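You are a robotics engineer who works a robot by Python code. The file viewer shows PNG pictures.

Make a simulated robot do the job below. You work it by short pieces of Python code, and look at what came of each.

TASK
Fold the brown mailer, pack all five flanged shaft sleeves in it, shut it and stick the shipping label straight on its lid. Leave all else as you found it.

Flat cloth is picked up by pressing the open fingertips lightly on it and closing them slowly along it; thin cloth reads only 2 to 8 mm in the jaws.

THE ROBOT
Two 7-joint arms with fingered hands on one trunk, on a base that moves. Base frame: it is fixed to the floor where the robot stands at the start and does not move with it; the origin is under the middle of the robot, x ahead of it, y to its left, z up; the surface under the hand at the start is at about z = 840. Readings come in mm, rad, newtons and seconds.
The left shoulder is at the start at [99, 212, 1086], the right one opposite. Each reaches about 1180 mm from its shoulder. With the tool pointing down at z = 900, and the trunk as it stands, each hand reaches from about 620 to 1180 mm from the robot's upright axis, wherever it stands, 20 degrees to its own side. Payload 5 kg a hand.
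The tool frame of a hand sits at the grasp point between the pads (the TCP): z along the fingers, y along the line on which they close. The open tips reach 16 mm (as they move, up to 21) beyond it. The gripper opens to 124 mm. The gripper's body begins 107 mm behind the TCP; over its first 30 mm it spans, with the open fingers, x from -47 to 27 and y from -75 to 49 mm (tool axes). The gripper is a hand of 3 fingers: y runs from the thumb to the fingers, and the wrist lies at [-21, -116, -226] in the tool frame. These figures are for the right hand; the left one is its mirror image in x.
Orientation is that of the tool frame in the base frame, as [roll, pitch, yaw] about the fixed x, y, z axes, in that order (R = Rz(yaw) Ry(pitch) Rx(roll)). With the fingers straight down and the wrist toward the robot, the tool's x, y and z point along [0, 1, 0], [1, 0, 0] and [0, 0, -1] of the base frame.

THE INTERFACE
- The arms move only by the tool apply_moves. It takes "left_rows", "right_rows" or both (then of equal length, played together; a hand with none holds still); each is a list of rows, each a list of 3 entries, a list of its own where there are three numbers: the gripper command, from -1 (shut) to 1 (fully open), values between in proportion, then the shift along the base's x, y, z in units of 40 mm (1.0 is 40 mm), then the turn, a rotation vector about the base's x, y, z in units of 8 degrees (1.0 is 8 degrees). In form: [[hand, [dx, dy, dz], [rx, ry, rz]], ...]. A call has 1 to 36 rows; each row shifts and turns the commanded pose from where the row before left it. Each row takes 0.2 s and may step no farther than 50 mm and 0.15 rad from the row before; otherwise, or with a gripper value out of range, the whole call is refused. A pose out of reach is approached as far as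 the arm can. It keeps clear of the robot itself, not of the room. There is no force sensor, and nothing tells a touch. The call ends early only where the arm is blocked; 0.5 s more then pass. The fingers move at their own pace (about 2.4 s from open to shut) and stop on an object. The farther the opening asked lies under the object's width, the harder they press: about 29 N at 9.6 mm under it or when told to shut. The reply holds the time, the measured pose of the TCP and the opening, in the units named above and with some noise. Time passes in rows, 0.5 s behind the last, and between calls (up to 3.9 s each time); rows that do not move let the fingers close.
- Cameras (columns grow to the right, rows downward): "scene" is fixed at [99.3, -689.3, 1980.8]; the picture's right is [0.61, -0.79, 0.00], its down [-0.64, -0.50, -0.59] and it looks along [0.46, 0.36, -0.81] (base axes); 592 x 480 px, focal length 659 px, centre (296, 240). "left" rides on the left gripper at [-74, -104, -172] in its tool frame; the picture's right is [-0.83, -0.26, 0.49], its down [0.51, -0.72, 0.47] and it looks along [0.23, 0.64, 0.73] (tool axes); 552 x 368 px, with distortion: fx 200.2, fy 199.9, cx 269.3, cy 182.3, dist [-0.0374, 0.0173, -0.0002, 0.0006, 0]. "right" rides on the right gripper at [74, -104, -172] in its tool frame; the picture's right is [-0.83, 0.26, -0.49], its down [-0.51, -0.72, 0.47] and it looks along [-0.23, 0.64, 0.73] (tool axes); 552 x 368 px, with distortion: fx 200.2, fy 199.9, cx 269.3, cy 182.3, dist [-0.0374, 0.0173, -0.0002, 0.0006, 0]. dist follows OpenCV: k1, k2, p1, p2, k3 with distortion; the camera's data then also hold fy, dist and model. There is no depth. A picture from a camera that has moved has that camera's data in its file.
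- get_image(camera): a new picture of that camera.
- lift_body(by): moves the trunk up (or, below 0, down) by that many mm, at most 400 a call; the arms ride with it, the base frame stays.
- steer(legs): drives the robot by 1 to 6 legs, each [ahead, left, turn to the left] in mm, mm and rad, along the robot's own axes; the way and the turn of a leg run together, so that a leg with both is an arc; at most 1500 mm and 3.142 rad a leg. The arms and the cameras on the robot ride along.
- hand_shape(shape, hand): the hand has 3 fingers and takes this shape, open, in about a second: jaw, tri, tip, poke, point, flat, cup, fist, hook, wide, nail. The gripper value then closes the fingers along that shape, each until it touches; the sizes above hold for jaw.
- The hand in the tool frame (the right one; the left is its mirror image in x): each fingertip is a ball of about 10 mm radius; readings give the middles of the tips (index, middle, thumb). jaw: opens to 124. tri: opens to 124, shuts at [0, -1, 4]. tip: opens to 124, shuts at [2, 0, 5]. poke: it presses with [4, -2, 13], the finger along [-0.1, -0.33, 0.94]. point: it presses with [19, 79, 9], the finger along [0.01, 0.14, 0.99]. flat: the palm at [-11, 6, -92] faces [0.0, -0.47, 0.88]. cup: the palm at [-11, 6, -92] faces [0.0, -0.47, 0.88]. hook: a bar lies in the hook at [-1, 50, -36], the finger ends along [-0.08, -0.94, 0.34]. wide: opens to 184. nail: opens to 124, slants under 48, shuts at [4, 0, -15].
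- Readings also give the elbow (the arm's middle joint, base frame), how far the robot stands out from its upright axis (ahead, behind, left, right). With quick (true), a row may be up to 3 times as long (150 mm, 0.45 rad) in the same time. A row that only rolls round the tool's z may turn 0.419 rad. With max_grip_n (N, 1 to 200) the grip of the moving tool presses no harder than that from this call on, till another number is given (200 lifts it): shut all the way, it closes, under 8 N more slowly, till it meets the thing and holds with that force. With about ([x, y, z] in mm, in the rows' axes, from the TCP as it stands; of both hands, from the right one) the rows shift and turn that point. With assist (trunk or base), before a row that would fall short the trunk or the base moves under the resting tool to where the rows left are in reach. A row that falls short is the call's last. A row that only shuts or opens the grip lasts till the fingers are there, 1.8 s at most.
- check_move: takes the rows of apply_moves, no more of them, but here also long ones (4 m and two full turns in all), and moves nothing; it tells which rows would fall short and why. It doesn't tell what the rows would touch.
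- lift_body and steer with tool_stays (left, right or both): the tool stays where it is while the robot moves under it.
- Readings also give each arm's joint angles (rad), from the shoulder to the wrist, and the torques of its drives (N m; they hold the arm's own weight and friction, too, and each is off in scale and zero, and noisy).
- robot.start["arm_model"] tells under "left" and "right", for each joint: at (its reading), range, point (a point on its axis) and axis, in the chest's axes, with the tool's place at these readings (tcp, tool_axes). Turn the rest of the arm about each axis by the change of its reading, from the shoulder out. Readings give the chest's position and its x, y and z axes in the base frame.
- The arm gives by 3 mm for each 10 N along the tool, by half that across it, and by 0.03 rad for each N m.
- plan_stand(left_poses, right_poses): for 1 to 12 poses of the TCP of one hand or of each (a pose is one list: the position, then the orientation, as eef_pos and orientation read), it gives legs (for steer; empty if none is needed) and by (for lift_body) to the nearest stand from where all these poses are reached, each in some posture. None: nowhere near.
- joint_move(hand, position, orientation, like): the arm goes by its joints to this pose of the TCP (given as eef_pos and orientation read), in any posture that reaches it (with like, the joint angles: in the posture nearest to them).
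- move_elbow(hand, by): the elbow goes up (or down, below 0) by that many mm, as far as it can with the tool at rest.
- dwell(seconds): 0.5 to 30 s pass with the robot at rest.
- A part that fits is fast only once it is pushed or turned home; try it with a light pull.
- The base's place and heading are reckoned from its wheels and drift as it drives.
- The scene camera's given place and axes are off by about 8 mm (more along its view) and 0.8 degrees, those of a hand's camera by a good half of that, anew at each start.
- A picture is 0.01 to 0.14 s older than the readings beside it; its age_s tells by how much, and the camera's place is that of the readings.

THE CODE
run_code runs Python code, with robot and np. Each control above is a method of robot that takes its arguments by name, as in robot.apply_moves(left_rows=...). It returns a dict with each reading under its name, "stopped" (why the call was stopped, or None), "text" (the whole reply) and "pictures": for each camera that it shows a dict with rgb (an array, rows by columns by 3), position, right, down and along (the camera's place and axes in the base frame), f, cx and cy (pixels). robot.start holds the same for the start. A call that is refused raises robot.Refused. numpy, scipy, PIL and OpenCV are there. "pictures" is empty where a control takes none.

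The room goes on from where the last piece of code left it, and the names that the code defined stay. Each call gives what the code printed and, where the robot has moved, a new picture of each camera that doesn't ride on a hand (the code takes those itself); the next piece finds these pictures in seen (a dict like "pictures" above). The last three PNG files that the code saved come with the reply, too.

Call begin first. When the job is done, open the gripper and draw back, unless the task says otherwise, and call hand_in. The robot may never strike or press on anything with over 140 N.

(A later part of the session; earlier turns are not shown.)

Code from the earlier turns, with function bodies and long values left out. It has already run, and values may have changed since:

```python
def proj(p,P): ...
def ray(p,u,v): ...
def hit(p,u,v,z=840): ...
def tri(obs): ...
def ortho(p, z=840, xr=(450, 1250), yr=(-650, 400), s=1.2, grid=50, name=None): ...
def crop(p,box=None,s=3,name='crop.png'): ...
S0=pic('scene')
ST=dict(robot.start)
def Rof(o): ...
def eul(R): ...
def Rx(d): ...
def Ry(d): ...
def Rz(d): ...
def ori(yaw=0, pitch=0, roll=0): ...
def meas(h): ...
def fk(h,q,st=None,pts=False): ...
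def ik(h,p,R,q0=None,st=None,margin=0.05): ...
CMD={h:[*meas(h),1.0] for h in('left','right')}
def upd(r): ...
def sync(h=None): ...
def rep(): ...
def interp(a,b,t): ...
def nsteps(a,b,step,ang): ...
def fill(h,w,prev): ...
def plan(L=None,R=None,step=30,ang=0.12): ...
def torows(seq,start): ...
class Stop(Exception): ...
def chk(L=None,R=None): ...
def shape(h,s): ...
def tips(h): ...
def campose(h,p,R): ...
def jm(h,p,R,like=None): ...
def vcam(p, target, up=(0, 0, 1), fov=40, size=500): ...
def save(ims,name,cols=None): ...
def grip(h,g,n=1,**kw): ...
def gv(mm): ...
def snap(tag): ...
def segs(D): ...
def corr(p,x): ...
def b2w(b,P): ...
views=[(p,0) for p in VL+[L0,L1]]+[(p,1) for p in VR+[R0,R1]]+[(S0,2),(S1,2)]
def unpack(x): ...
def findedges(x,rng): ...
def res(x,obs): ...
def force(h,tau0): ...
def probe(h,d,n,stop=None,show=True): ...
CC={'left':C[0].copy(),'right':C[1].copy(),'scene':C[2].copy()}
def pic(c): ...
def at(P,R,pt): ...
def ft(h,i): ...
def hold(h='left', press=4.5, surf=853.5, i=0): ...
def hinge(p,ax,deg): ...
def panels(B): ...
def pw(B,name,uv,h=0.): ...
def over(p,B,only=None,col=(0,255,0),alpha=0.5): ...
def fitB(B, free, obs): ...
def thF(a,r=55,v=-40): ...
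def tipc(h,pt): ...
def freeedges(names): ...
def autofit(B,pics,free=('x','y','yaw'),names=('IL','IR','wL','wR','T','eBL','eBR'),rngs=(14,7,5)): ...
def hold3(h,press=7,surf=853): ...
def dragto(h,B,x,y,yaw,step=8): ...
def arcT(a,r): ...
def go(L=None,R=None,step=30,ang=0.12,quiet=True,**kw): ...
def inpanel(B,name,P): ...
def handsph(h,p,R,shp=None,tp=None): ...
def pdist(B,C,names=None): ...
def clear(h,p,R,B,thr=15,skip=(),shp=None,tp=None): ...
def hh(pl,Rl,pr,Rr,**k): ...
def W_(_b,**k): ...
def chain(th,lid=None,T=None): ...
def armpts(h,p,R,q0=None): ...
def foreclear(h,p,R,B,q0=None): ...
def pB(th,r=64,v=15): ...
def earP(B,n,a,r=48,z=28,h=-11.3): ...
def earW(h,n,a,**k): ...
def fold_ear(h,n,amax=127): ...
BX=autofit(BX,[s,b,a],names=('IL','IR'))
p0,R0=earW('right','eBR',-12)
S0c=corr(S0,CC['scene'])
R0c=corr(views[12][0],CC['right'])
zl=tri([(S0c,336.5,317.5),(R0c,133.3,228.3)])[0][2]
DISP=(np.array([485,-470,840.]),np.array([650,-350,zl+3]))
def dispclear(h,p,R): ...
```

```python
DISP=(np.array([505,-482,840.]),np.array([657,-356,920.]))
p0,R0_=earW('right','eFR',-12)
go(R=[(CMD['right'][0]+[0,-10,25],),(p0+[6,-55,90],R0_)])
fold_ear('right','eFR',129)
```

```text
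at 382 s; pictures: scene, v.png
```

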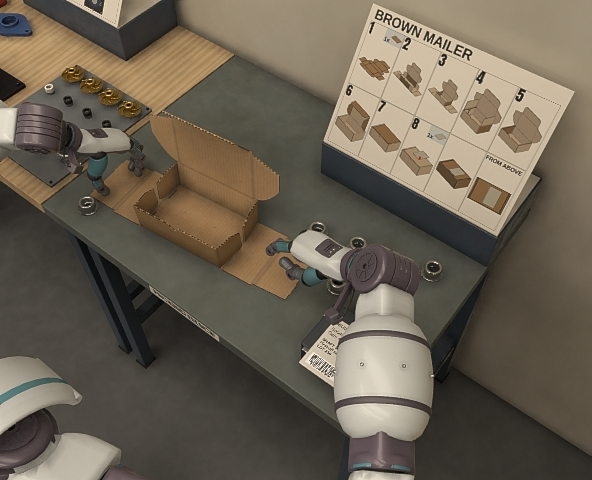

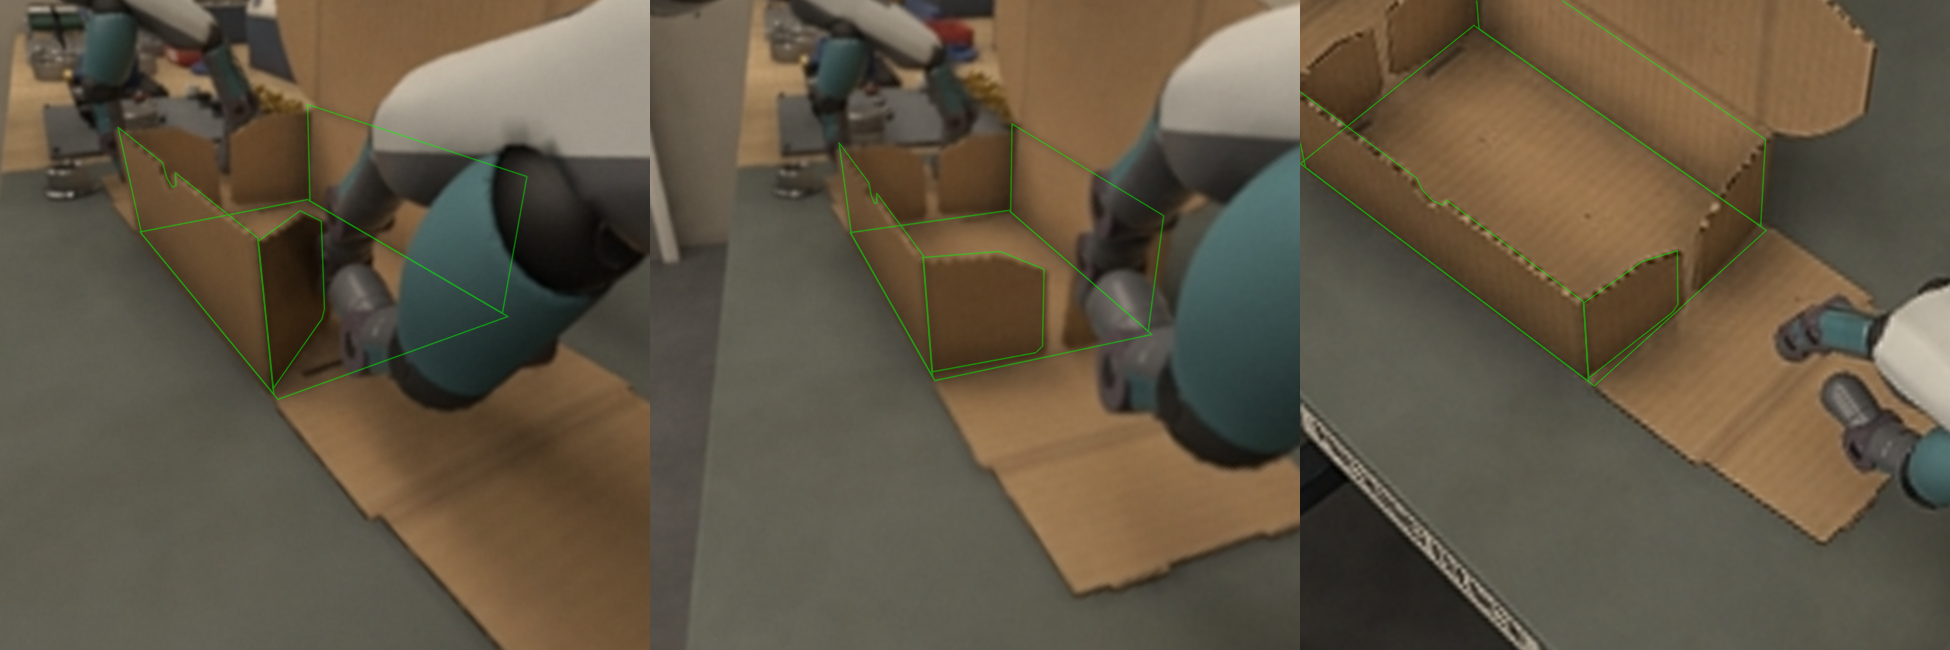

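```python
go(R=[(CMD['right'][0]+[20,0,50],),(pw(BX,'bot',(-15,-170),150),ori(BX['yaw']+80,5))])
shape('right','jaw');grip('right',gv(34),2)
Rr=ori(BX['yaw']+82,0)
for v in(-30,-40,-50):
    print(v,clear('right',pw(BX,'bot',(-5,v),14),Rr,BX,12,('t0','t1','t2')),clear('right',pw(BX,'bot',(-15,v-25),105),Rr,BX,12))
```

```text
right jaw 113.5 [[9.2, 70.4, 4.9], [-15.2, 60.1, 5.4], [2.0, -66.9, 4.4]]
-30 ['f0-bot:12', 'f1-bot:11', 'wr-T:9'] []
-40 ['f0-bot:12', 'f1-bot:11'] []
-50 ['f0-bot:12', 'f1-bot:11', 'th-eFR:6'] []
at 387 s; pictures: scene
```

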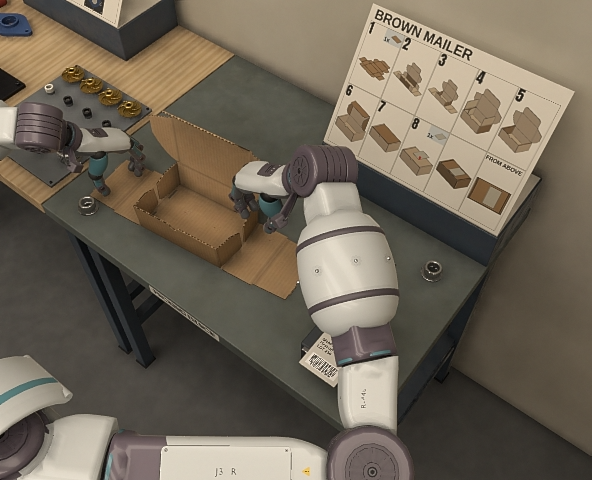

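```python
go(R=[(pw(BX,'bot',(-12,-50),120),Rr),(pw(BX,'bot',(-5,-38),70),Rr),(pw(BX,'bot',(-5,-38),32),Rr)],step=20)
TH=hold3('right',16)
go(L=[(CMD['left'][0]+[0,0,35],)],step=12)
Rl=ori(BX['yaw']-90,5)
go(L=[(CMD['left'][0]+[0,25,45],),(pw(BX,'IL',(0,245),80),Rl)])
shape('left','nail');grip('left',gv(44),3);tt=ft('left',2);print(ST['left_fingertips'])
a=pic('left');s=pic('scene');b=pic('right');BX=autofit(BX,[a,s,b],names=('IL','IR'))
go(L=[(at(pw(BX,'IL',(0,274),25),Rl,tt),Rl),(at(pw(BX,'IL',(0,274),13),Rl,tt),Rl)],step=15)
TAU=np.array(ST['left_joint torques'])
probe('left',(0,0,-1.5),9,stop=lambda p,F,t:F[2]>5)
a=pic('left');s=pic('scene');T=pw(BX,'IL',(0,250))
save([over(vcam(a,T,fov=60,size=700),BX),over(vcam(s,T,fov=12,size=700),BX)],'v.png');print(ST['left_elbow'])
```

```text
hold F [ 0.4 -1.8 30.8] [[658.9, -1.9, 853.2], [683.1, -3.2, 854.4], [665.0, -56.3, 855.8]]
left nail 110.1 [[-0.2, 70.0, 2.9], [12.8, -4.1, -51.4], [0.2, -70.8, 1.8]]
[[-3.0, 32.2, -13.6], [13.2, -3.7, -57.2], [-3.0, -33.7, -17.1]]
fit {'x': 664.5, 'y': 11.5, 'yaw': 6.2} n 59 med 0.2
cmd [641.6 249.3 840.4] err [1.1 0.5 0.8] F [0.3 0.8 0.7] tip [642.8 218.9 857.7] [636.1 284.5 855.1] [-3.0, 32.2, -13.6]
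cmd [641.6 249.3 838.9] err [0.2 0.8 1.3] F [0.2 0.2 0.7] tip [641.9 219.2 856.7] [635.2 284.8 854.1] [-3.0, 32.2, -13.6]
cmd [641.6 249.3 837.4] err [ 1.  -0.   2.1] F [0.4 0.1 0.2] tip [642.7 218.4 856. ] [636.  284.  853.4] [-3.0, 32.2, -13.6]
cmd [641.6 249.3 835.9] err [ 0.4 -0.1  0.9] F [0.1 0.2 0.9] tip [642.1 218.3 853.3] [635.4 283.9 850.7] [-3.0, 32.2, -13.6]
cmd [641.6 249.3 834.4] err [ 0.2 -0.3  2.1] F [1.6 0.2 2. ] tip [641.9 218.1 853. ] [635.2 283.7 850.4] [-3.0, 32.2, -13.6]
cmd [641.6 249.3 832.9] err [1.  1.1 4.1] F [0.8 1.6 5.8] tip [643.4 219.7 854.7] [635.9 285.  851. ] [-2.4, 32.1, -14.9]
[290.7, 636.5, 977.3]
at 407 s; pictures: scene, v.png
```

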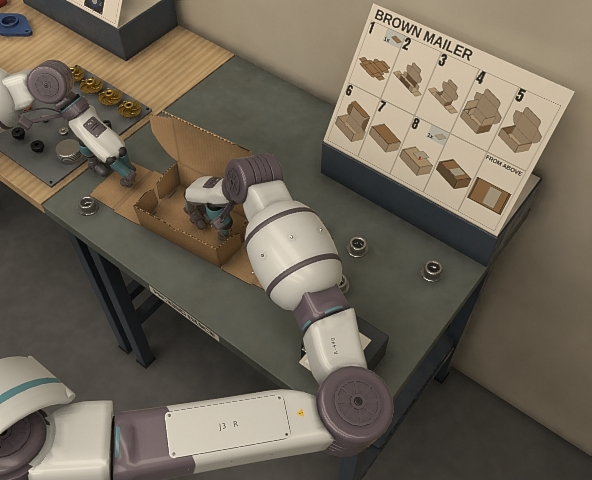

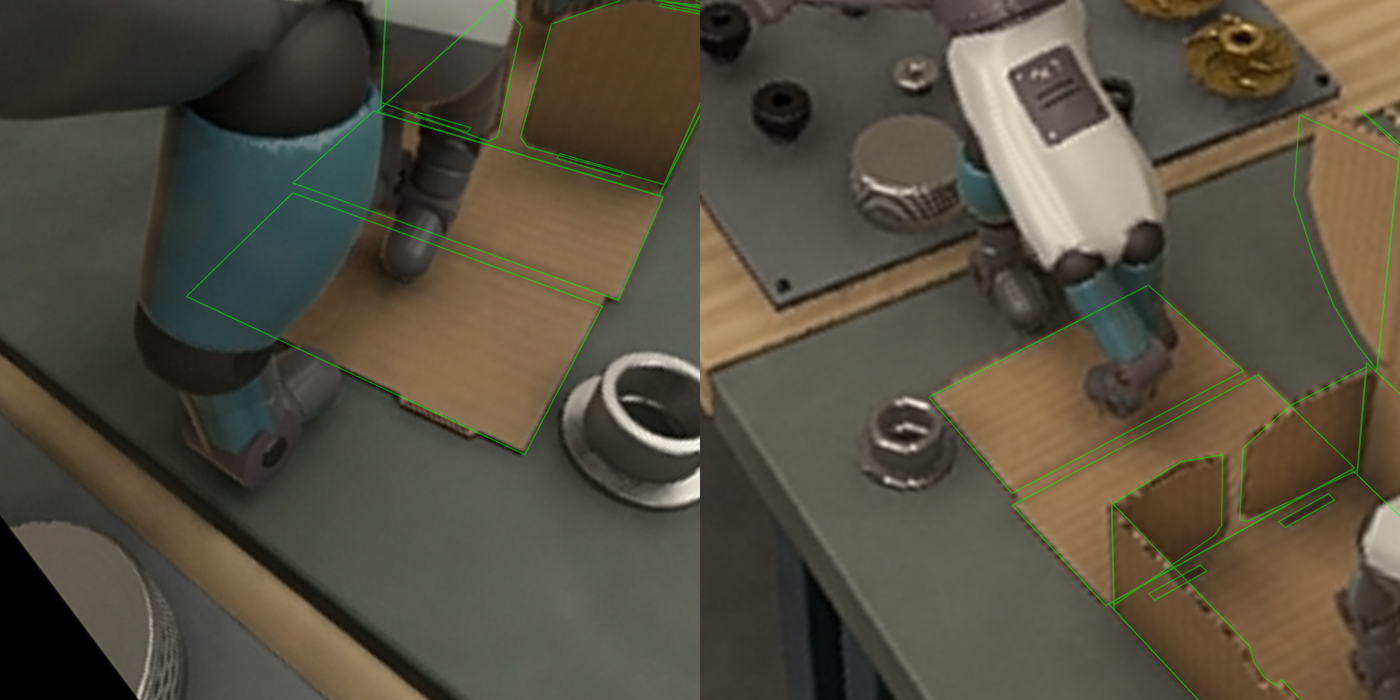

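```python
ey=Rz(BX['yaw'])@[0,1,0]
go(L=[(CMD['left'][0]-ey*5,)],step=2.5)
probe('left',-ey*2,10,stop=lambda p,F,t:F[1]>13)
print(inpanel(BX,'IL',tips('left')[2]),inpanel(BX,'IL',tipc('left',tt)))
a=pic('left');s=pic('scene');b=pic('right');BX=autofit(BX,[a,s,b],names=('IL','IR'))
print(inpanel(BX,'IL',tips('left')[2]),inpanel(BX,'IL',tipc('left',tt)))
save([over(vcam(a,T,fov=60,size=700),BX),over(vcam(b,pw(BX,'bot',(0,150),30),fov=50,size=700),BX)],'v.png')
```

```text
cmd [642.3 242.4 832.9] err [1.6 1.4 4.1] F [-0.2  0.4 -0.1] tip [644.1 213.2 853.8] [637.  277.5 850.1] [-3.0, 31.8, -14.2]
cmd [642.5 240.4 832.9] err [1.2 1.6 4.7] F [-0.4  1.7  0.1] tip [643.9 211.4 854.4] [636.8 275.7 850.7] [-3.0, 31.8, -14.2]
cmd [642.7 238.4 832.9] err [0.8 3.2 4.6] F [-0.8  5.6  1.4] tip [643.7 210.9 854.3] [636.6 276.2 850.4] [-3.0, 31.8, -14.2]
cmd [643.  236.4 832.9] err [0.9 5.1 4.3] F [-0.5  9.   1.5] tip [644.1 210.8 854. ] [637.  276.1 850.1] [-3.0, 31.8, -14.2]
cmd [643.2 234.4 832.9] err [0.8 6.8 4.3] F [-1.1 12.7  1. ] tip [644.2 210.6 854. ] [637.5 276.8 850.3] [-3.0, 31.8, -14.2]
cmd [643.4 232.4 832.9] err [0.3 8.2 5.2] F [-1.3 16.4  1.5] tip [643.9 210.  854.9] [637.2 276.2 851.2] [-3.0, 31.8, -14.2]
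[  1.394 266.056   8.15 ] [ -0. 257.   4.]
fit {'x': 665.0, 'y': 11.4, 'yaw': 6.1} n 35 med 0.17
[  0.443 266.21    8.15 ] [ -0.935 257.152   4.   ]
at 412 s; pictures: scene, v.png
```

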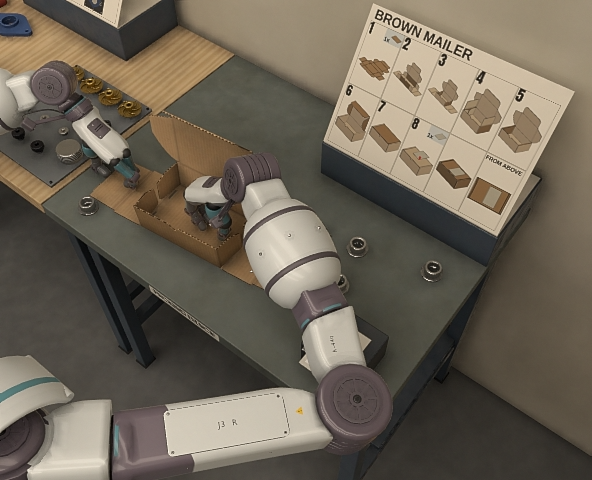

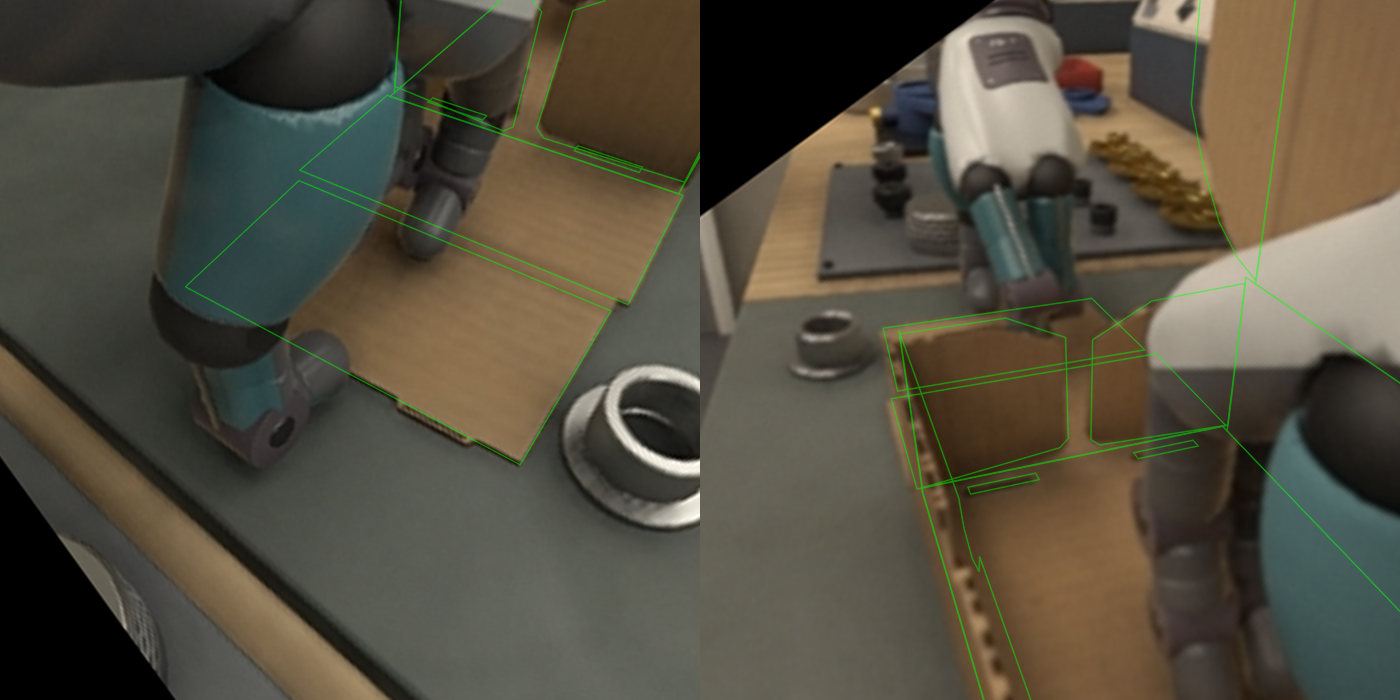

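```python
def bw(B,u,v,z): return np.array([B['x'],B['y'],843.])+Rz(B['yaw'])@np.array([u,v,z],float)
def arcI(a,s=1,R=None,t=None):
    r=66+0.02*a;return (at(bw(BX,0,s*(184+r*np.cos(np.radians(a))+8),r*np.sin(np.radians(a))+6.5),R,t),R)
ims=[]
for grp in([0,4,9,16,24,32,40,48],[56,64,72,80]):
    go(L=[arcI(a,1,Rl,tt) for a in grp])
    print(grp,force('left',TAU).round(1),inpanel(BX,'bot',tips('left')[2]).round(1),(meas('left')[0]-CMD['left'][0]).round(1))
    ims.append(over(vcam(pic('left'),bw(BX,0,200,30),fov=70,size=650),W_(BX,IL=grp[-1]),['IL','SL']))
save(ims,'v.png')
```

```text
[0, 4, 9, 16, 24, 32, 40, 48] [-1.2  9.7 10. ] [  1.6 234.4  65.6] [0.6 2.7 6.5]
[56, 64, 72, 80] [-0.5  3.8  6.3] [ -0.8 198.5  79.6] [-0.2 -0.4  6.1]
at 416 s; pictures: scene, v.png
```

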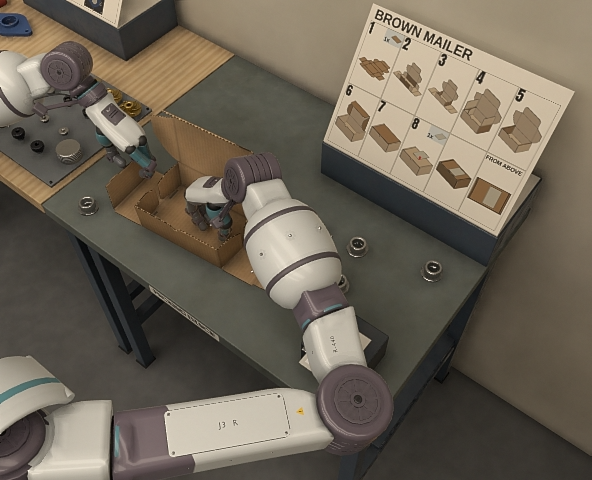

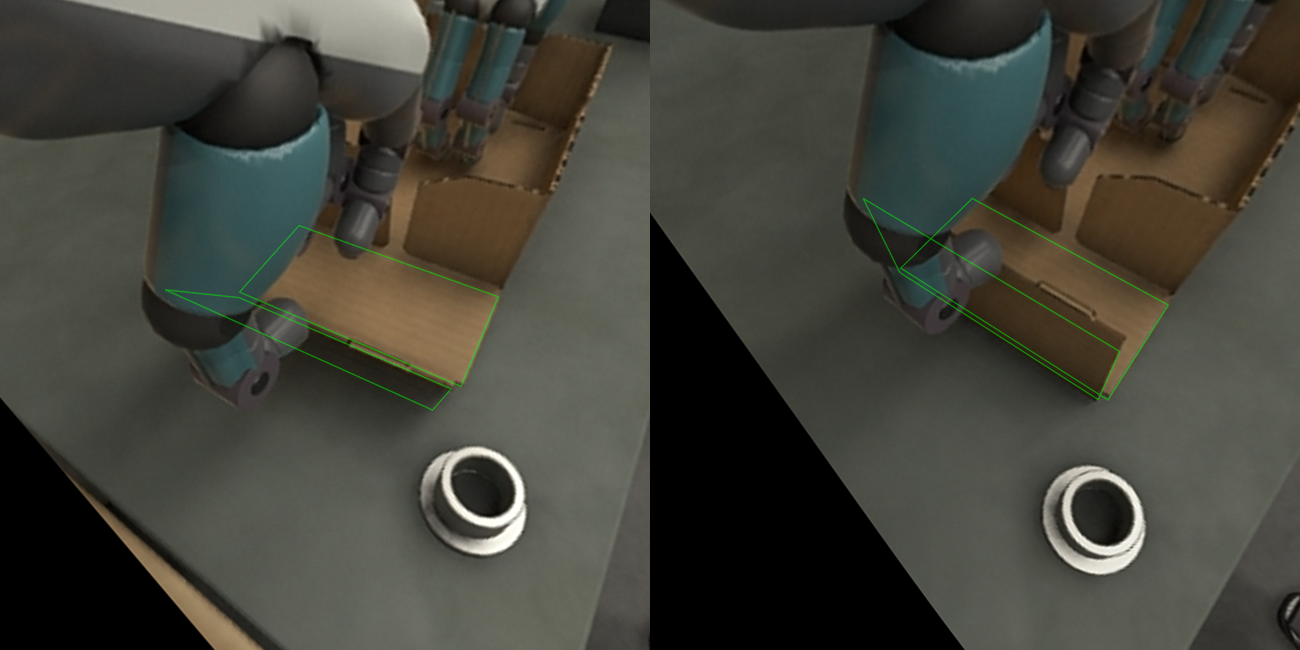

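```python
go(L=[(CMD['left'][0]+ey*4+[0,0,12],),(CMD['left'][0]+ey*30+[0,0,45],)],step=10)
Rl=ori(BX['yaw']-85,12)
go(L=[(bw(BX,0,300,130),Rl)])
shape('left','point');grip('left',-1,2);it=ft('left',0)
a=pic('left');s=pic('scene');b=pic('right')
BX['IL']=35
T=bw(BX,0,180,30);va=vcam(a,T,fov=60,size=800);vs=vcam(s,T,fov=13,size=800)
BX=autofit(BX,[a,s],free=('IL',),names=('IL',),rngs=(25,14,7))
save([over(va,BX),over(vs,BX)],'v.png')
```

```text
left point 0.0 [[-18.6, 78.5, -0.8], [14.2, -8.6, -64.2], [-23.3, 40.5, -33.8]]
fit {'IL': 54.0} n 32 med 0.41
at 422 s; pictures: scene, v.png
```

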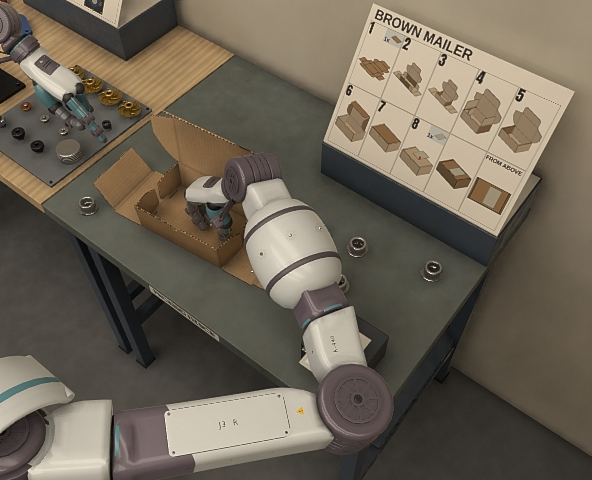

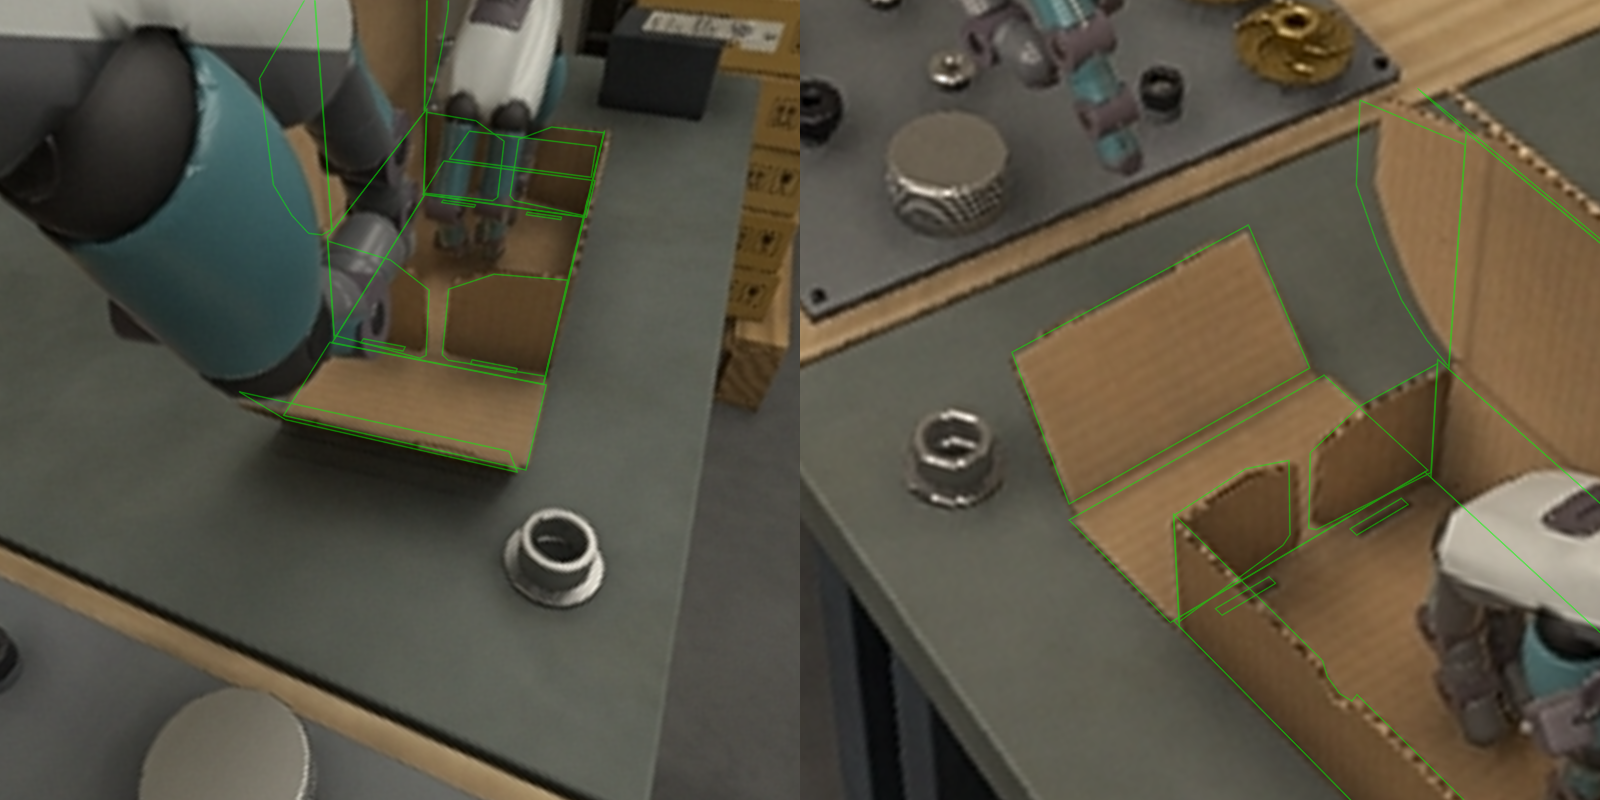

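```python
def sideP(n,th,ph,r=43,u=-6,h=-11.3):
    s=1 if n=='L' else -1
    return pw(W_(BX,**{'S'+n:th,'I'+n:ph}),'I'+n,(u,s*(187+r)),h)
STS=[(0,50),(3,58),(10,62),(20,66),(32,70),(45,74),(58,77),(70,79),(80,81),(89,84)]
for th,ph in STS[::2]+[(90,105)]:
    p=at(sideP('L',th,ph),Rl,it);print(th,ph,inpanel(BX,'bot',sideP('L',th,ph)).round(0),clear('left',p,Rl,W_(BX,SL=th,IL=max(ph,54)),5,('t0',)),hh(p,Rl,*meas('right')))
p0=at(sideP('L',0,50),Rl,it)
go(L=[(p0+ey*45+[0,0,45],),(p0+ey*30+[0,0,3],),(p0,)],step=20)
ims=[]
for grp in(STS[1:5],STS[5:7]):
    go(L=[(at(sideP('L',*x),Rl,it),) for x in grp],step=12)
    Bt=W_(BX,SL=grp[-1][0],IL=grp[-1][1]);T=bw(BX,0,130,50)
    ims+=[over(vcam(pic('right'),T,fov=45,size=600),Bt,['SL','IL']),over(vcam(pic('scene'),T,fov=11,size=600),Bt,['SL','IL']),over(vcam(pic('left'),T,fov=55,size=600),Bt,['SL','IL'])]
save(ims,'v.png',3)
```

```text
0 50 [ -6. 223.  28.] ['f0-IL:-5'] t0/f0:197
10 62 [ -6. 208.  54.] ['f0-IL:0'] t0/f0:180
32 70 [ -6. 175.  88.] [] t0/f0:149
58 77 [ -6. 124. 105.] [] t0/f0:101
80 81 [ -6.  82. 100.] [] t0/f0:58
90 105 [-6. 60. 75.] [] t0/f0:34
at 428 s; pictures: scene, v.png
```

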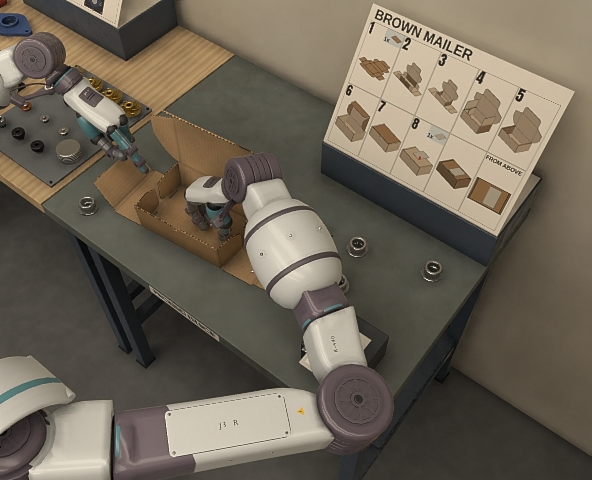

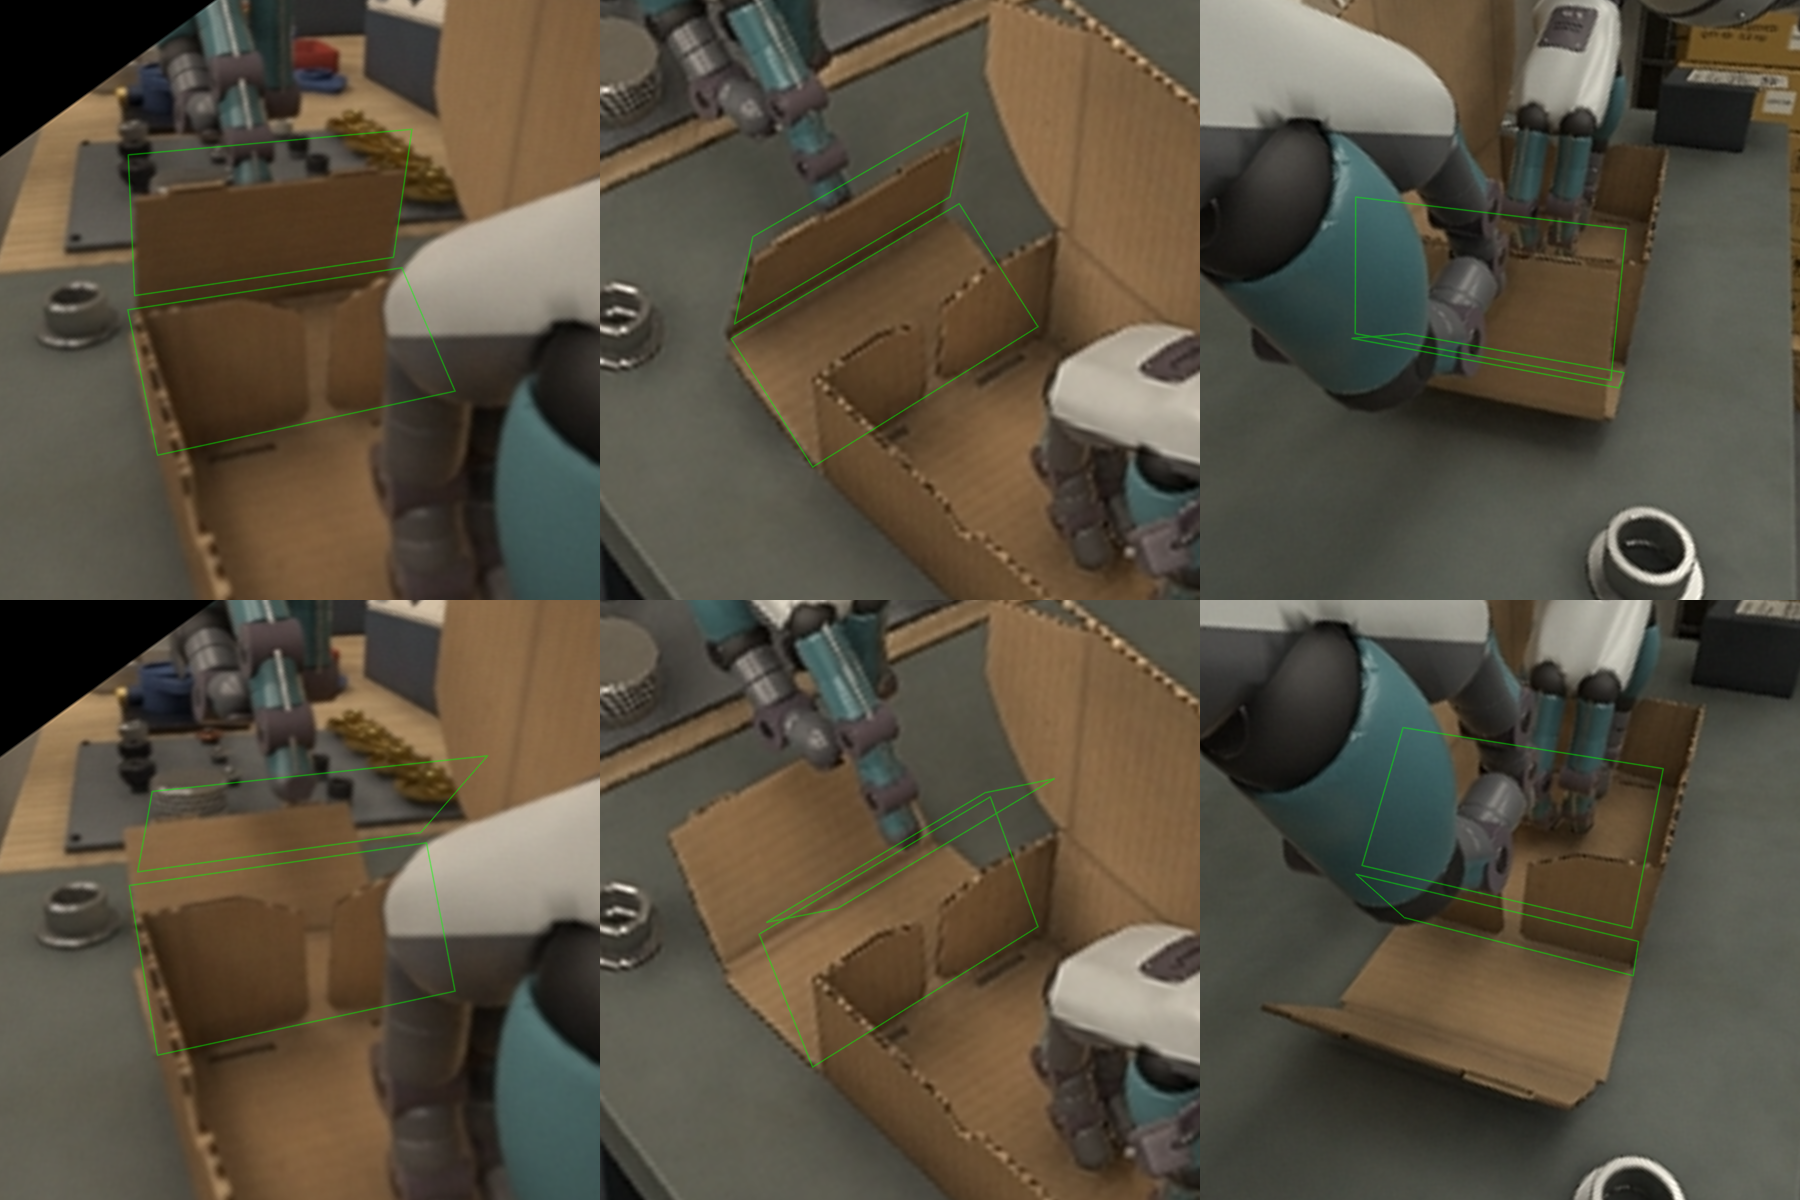

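```python
go(L=[(CMD['left'][0]+[0,0,30],),(bw(BX,-20,310,140),ori(BX['yaw']-88,15))])
shape('left','jaw');grip('left',gv(36),2)
a=pic('left');s=pic('scene');b=pic('right')
T=bw(BX,0,180,30);va=vcam(a,T,fov=60,size=800);vs=vcam(s,T,fov=13,size=800)
BX=autofit(W_(BX,SL=5,IL=56),[a,s],free=('SL','IL'),names=('IL','SL'),rngs=(20,10,6))
save([over(va,BX),over(vs,BX)],'v.png')
```

```text
left jaw 115.2 [[-8.0, 68.5, 5.4], [16.0, 66.1, 5.1], [-2.8, -63.6, 4.7]]
fit {'SL': -0.9, 'IL': 55.5} n 54 med 0.45
at 433 s; pictures: scene, v.png
```

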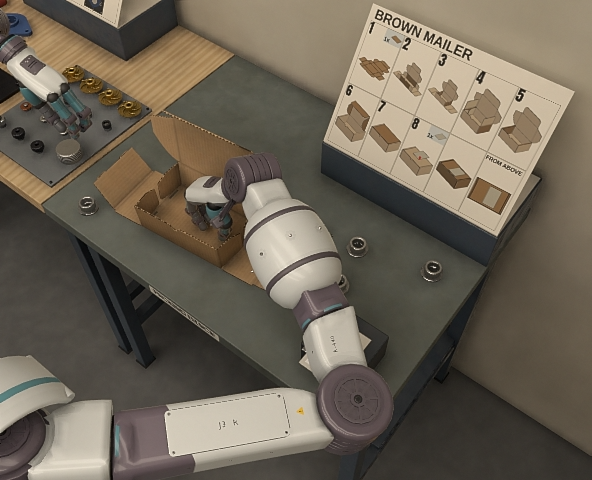

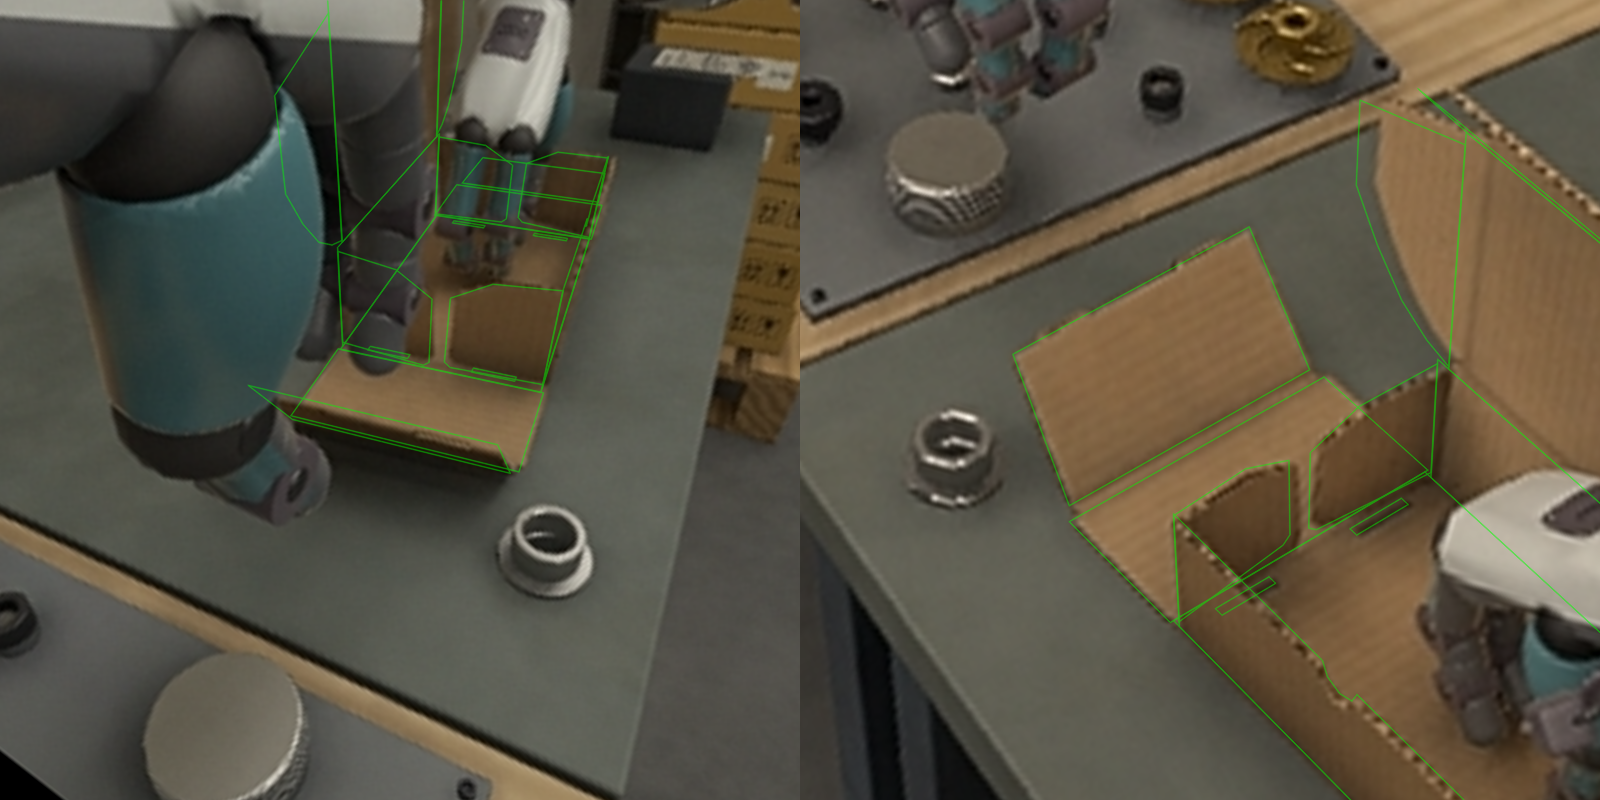

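```python
BX.update(SL=0,IL=55)
def sideR(n,pitch,lean=-8):
    m=1 if n=='L' else -1
    return Rz(BX['yaw'])@Ry(lean)@ori(-90*m,pitch)
pp=np.array([0,2.,3.])
def pinchW(n,th,ph,pitch,r=47,u=-12): R=sideR(n,pitch);return (at(sideP(n,th,ph,r,u,0),R,pp),R)
PS=[(0,55,30),(7,53,27),(15,50,22),(30,45,12),(45,42,2),(60,40,-8),(75,40,-17),(83,40,-21),(90,40,-25)]
tp=[[-8.5,13,4],[15.6,12.4,4],[-0.5,-9,2]]
for x in PS:
    p,R=pinchW('L',*x);print(x,clear('left',p,R,W_(BX,SL=x[0],IL=x[1],B=88),10,('t0','t1','t2'),tp=tp),hh(p,R,*meas('right'),tl=tp),foreclear('left',p,R,BX))
chk(L=[pinchW('L',*x) for x in PS])
go(L=[pinchW('L',0,55,30,r=110)]);go(L=[pinchW('L',0,55,30)],step=12)
grip('left',-1,2,max_grip_n=12);print(ST['left_opening'],ST['left_fingertips'],ST['left_elbow'])
save([over(vcam(pic('left'),T,fov=70,size=700),BX,['SL','IL']),over(vcam(pic('scene'),T,fov=13,size=700),BX,['SL','IL'])],'v.png')
```

```text
(0, 55, 30) ['f0-IL:6', 'f1-IL:8', 'th-IL:10'] f0/f0:175 e0.000 fore-IL:176 low 919
(7, 53, 27) ['f0-IL:6', 'f1-IL:7'] f0/f0:170 e0.000 fore-IL:179 low 922
(15, 50, 22) ['f0-IL:6', 'f1-IL:7'] f1/f0:162 e0.000 fore-IL:184 low 927
(30, 45, 12) ['f0-IL:7', 'f1-IL:7'] f1/f0:139 e0.000 fore-wL:174 low 932
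(45, 42, 2) ['f0-IL:6', 'f1-IL:6'] f0/f0:112 e0.000 fore-wL:157 low 939
(60, 40, -8) ['f0-IL:6', 'f1-IL:5'] f0/palm:81 e0.000 fore-T:118 low 953
(75, 40, -17) ['f0-IL:5', 'f1-IL:3'] f0/palm:46 e0.000 fore-T:84 low 968
(83, 40, -21) ['f0-IL:4', 'f1-IL:1'] f0/palm:28 e0.000 fore-T:72 low 974
(90, 40, -25) ['f0-IL:3', 'f1-IL:0'] f0/palm:11 e0.000 fore-T:63 low 980
every row is in reach
left fingertips at the last pose, as now bent (base frame): [[642.0, 64.0, 944.0], [664.0, 67.0, 947.0], [641.0, 114.0, 970.0]]
1.2 [[-9.4, 7.9, 4.1], [14.9, 6.7, 4.2], [-1.2, -11.4, 2.4]] [230.3, 660.7, 985.0]
at 437 s; pictures: scene, v.png
```

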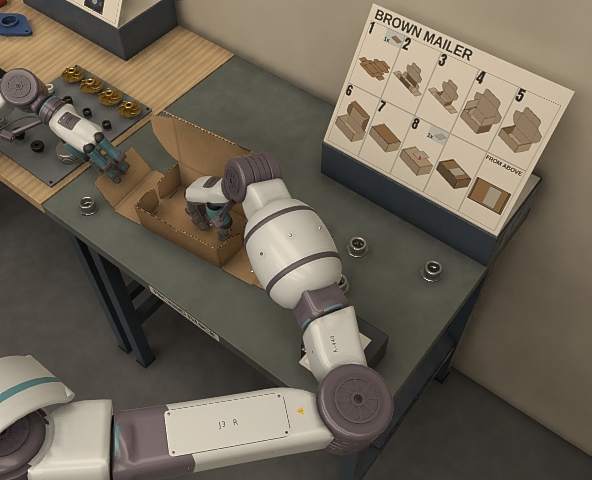

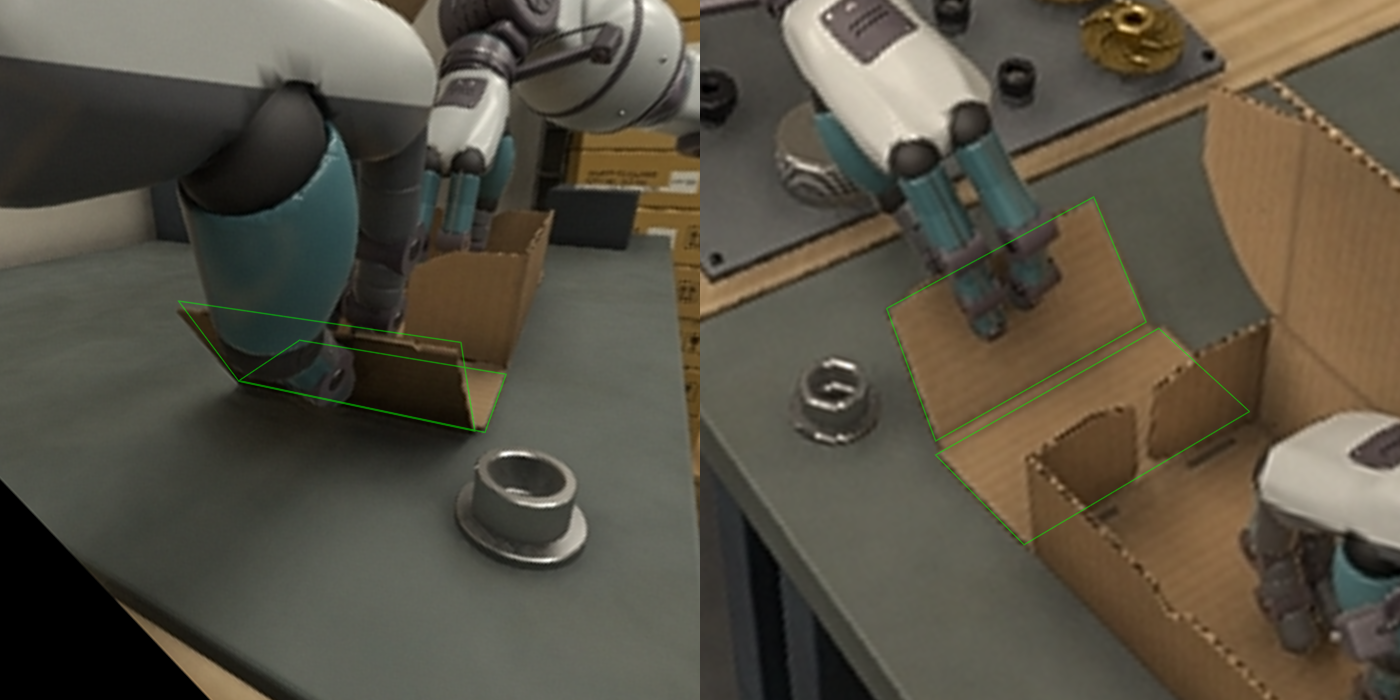

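```python
def look3(Bt,T,only=None,size=600):
    return [over(vcam(pic('right'),T,fov=55,size=size),Bt,only),over(vcam(pic('scene'),T,fov=12,size=size),Bt,only),over(vcam(pic('left'),T,fov=70,size=size),Bt,only)]
go(L=[pinchW('L',*x) for x in PS[1:6]],step=12,quiet=False)
save(look3(W_(BX,SL=60,IL=40),bw(BX,0,130,60),['SL','IL']),'v.png')
```

```text
L [638.4 147.  961.3] err [ 0.6 -2.   1. ] ang [-0.2 -0.1 -0.1] open 0.0 q [ 1.93  0.93 -1.    2.07  1.66 -1.44 -0.4 ]
R [665.5 -30.2 858.1] err [ 2.5 -2.  16.1] ang [-0.8 -0.1  0.2] open 32.1 q [ 1.96  0.76 -1.28  1.91  1.72 -1.17 -0.46]
at 440 s; pictures: scene, v.png
```

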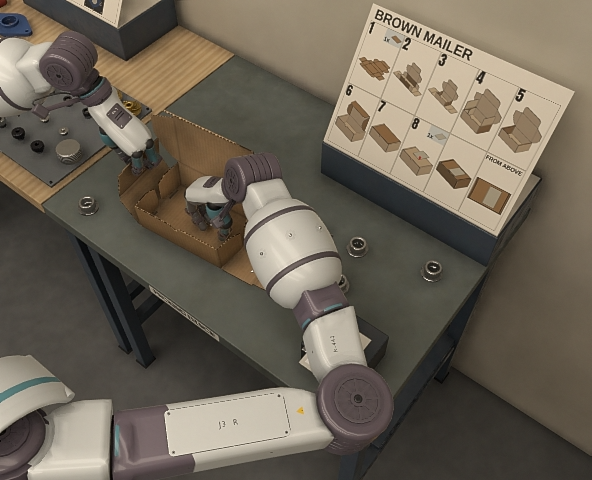

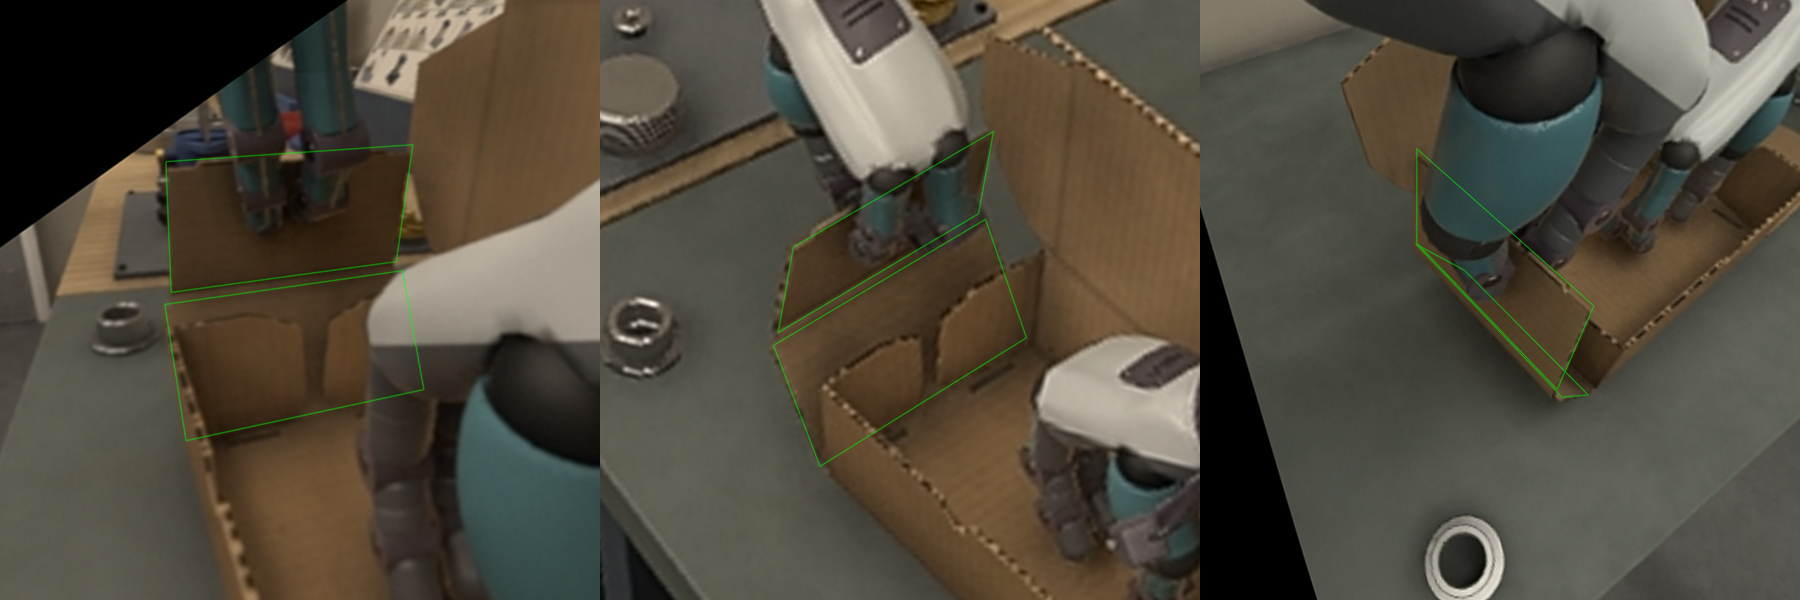

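```python
go(L=[pinchW('L',*x) for x in [(72,41,-14),(82,42,-17),(90,43,-19)]],step=10,quiet=False)
save(look3(W_(BX,SL=90,IL=43),bw(BX,0,100,70),['SL','IL']),'v.png')
```

```text
L [644.7  85.1 959. ] err [ 0.2 -0.7  1.1] ang [ 0.2 -0.2  0.2] open 0.6 q [ 2.06  0.72 -1.13  2.02  1.55 -1.6  -0.22]
R [665.4 -29.8 858.1] err [ 2.4 -1.6 16.1] ang [-0.8 -0.2  0.2] open 32.5 q [ 1.96  0.76 -1.28  1.91  1.72 -1.17 -0.46]
at 442 s; pictures: scene, v.png
```

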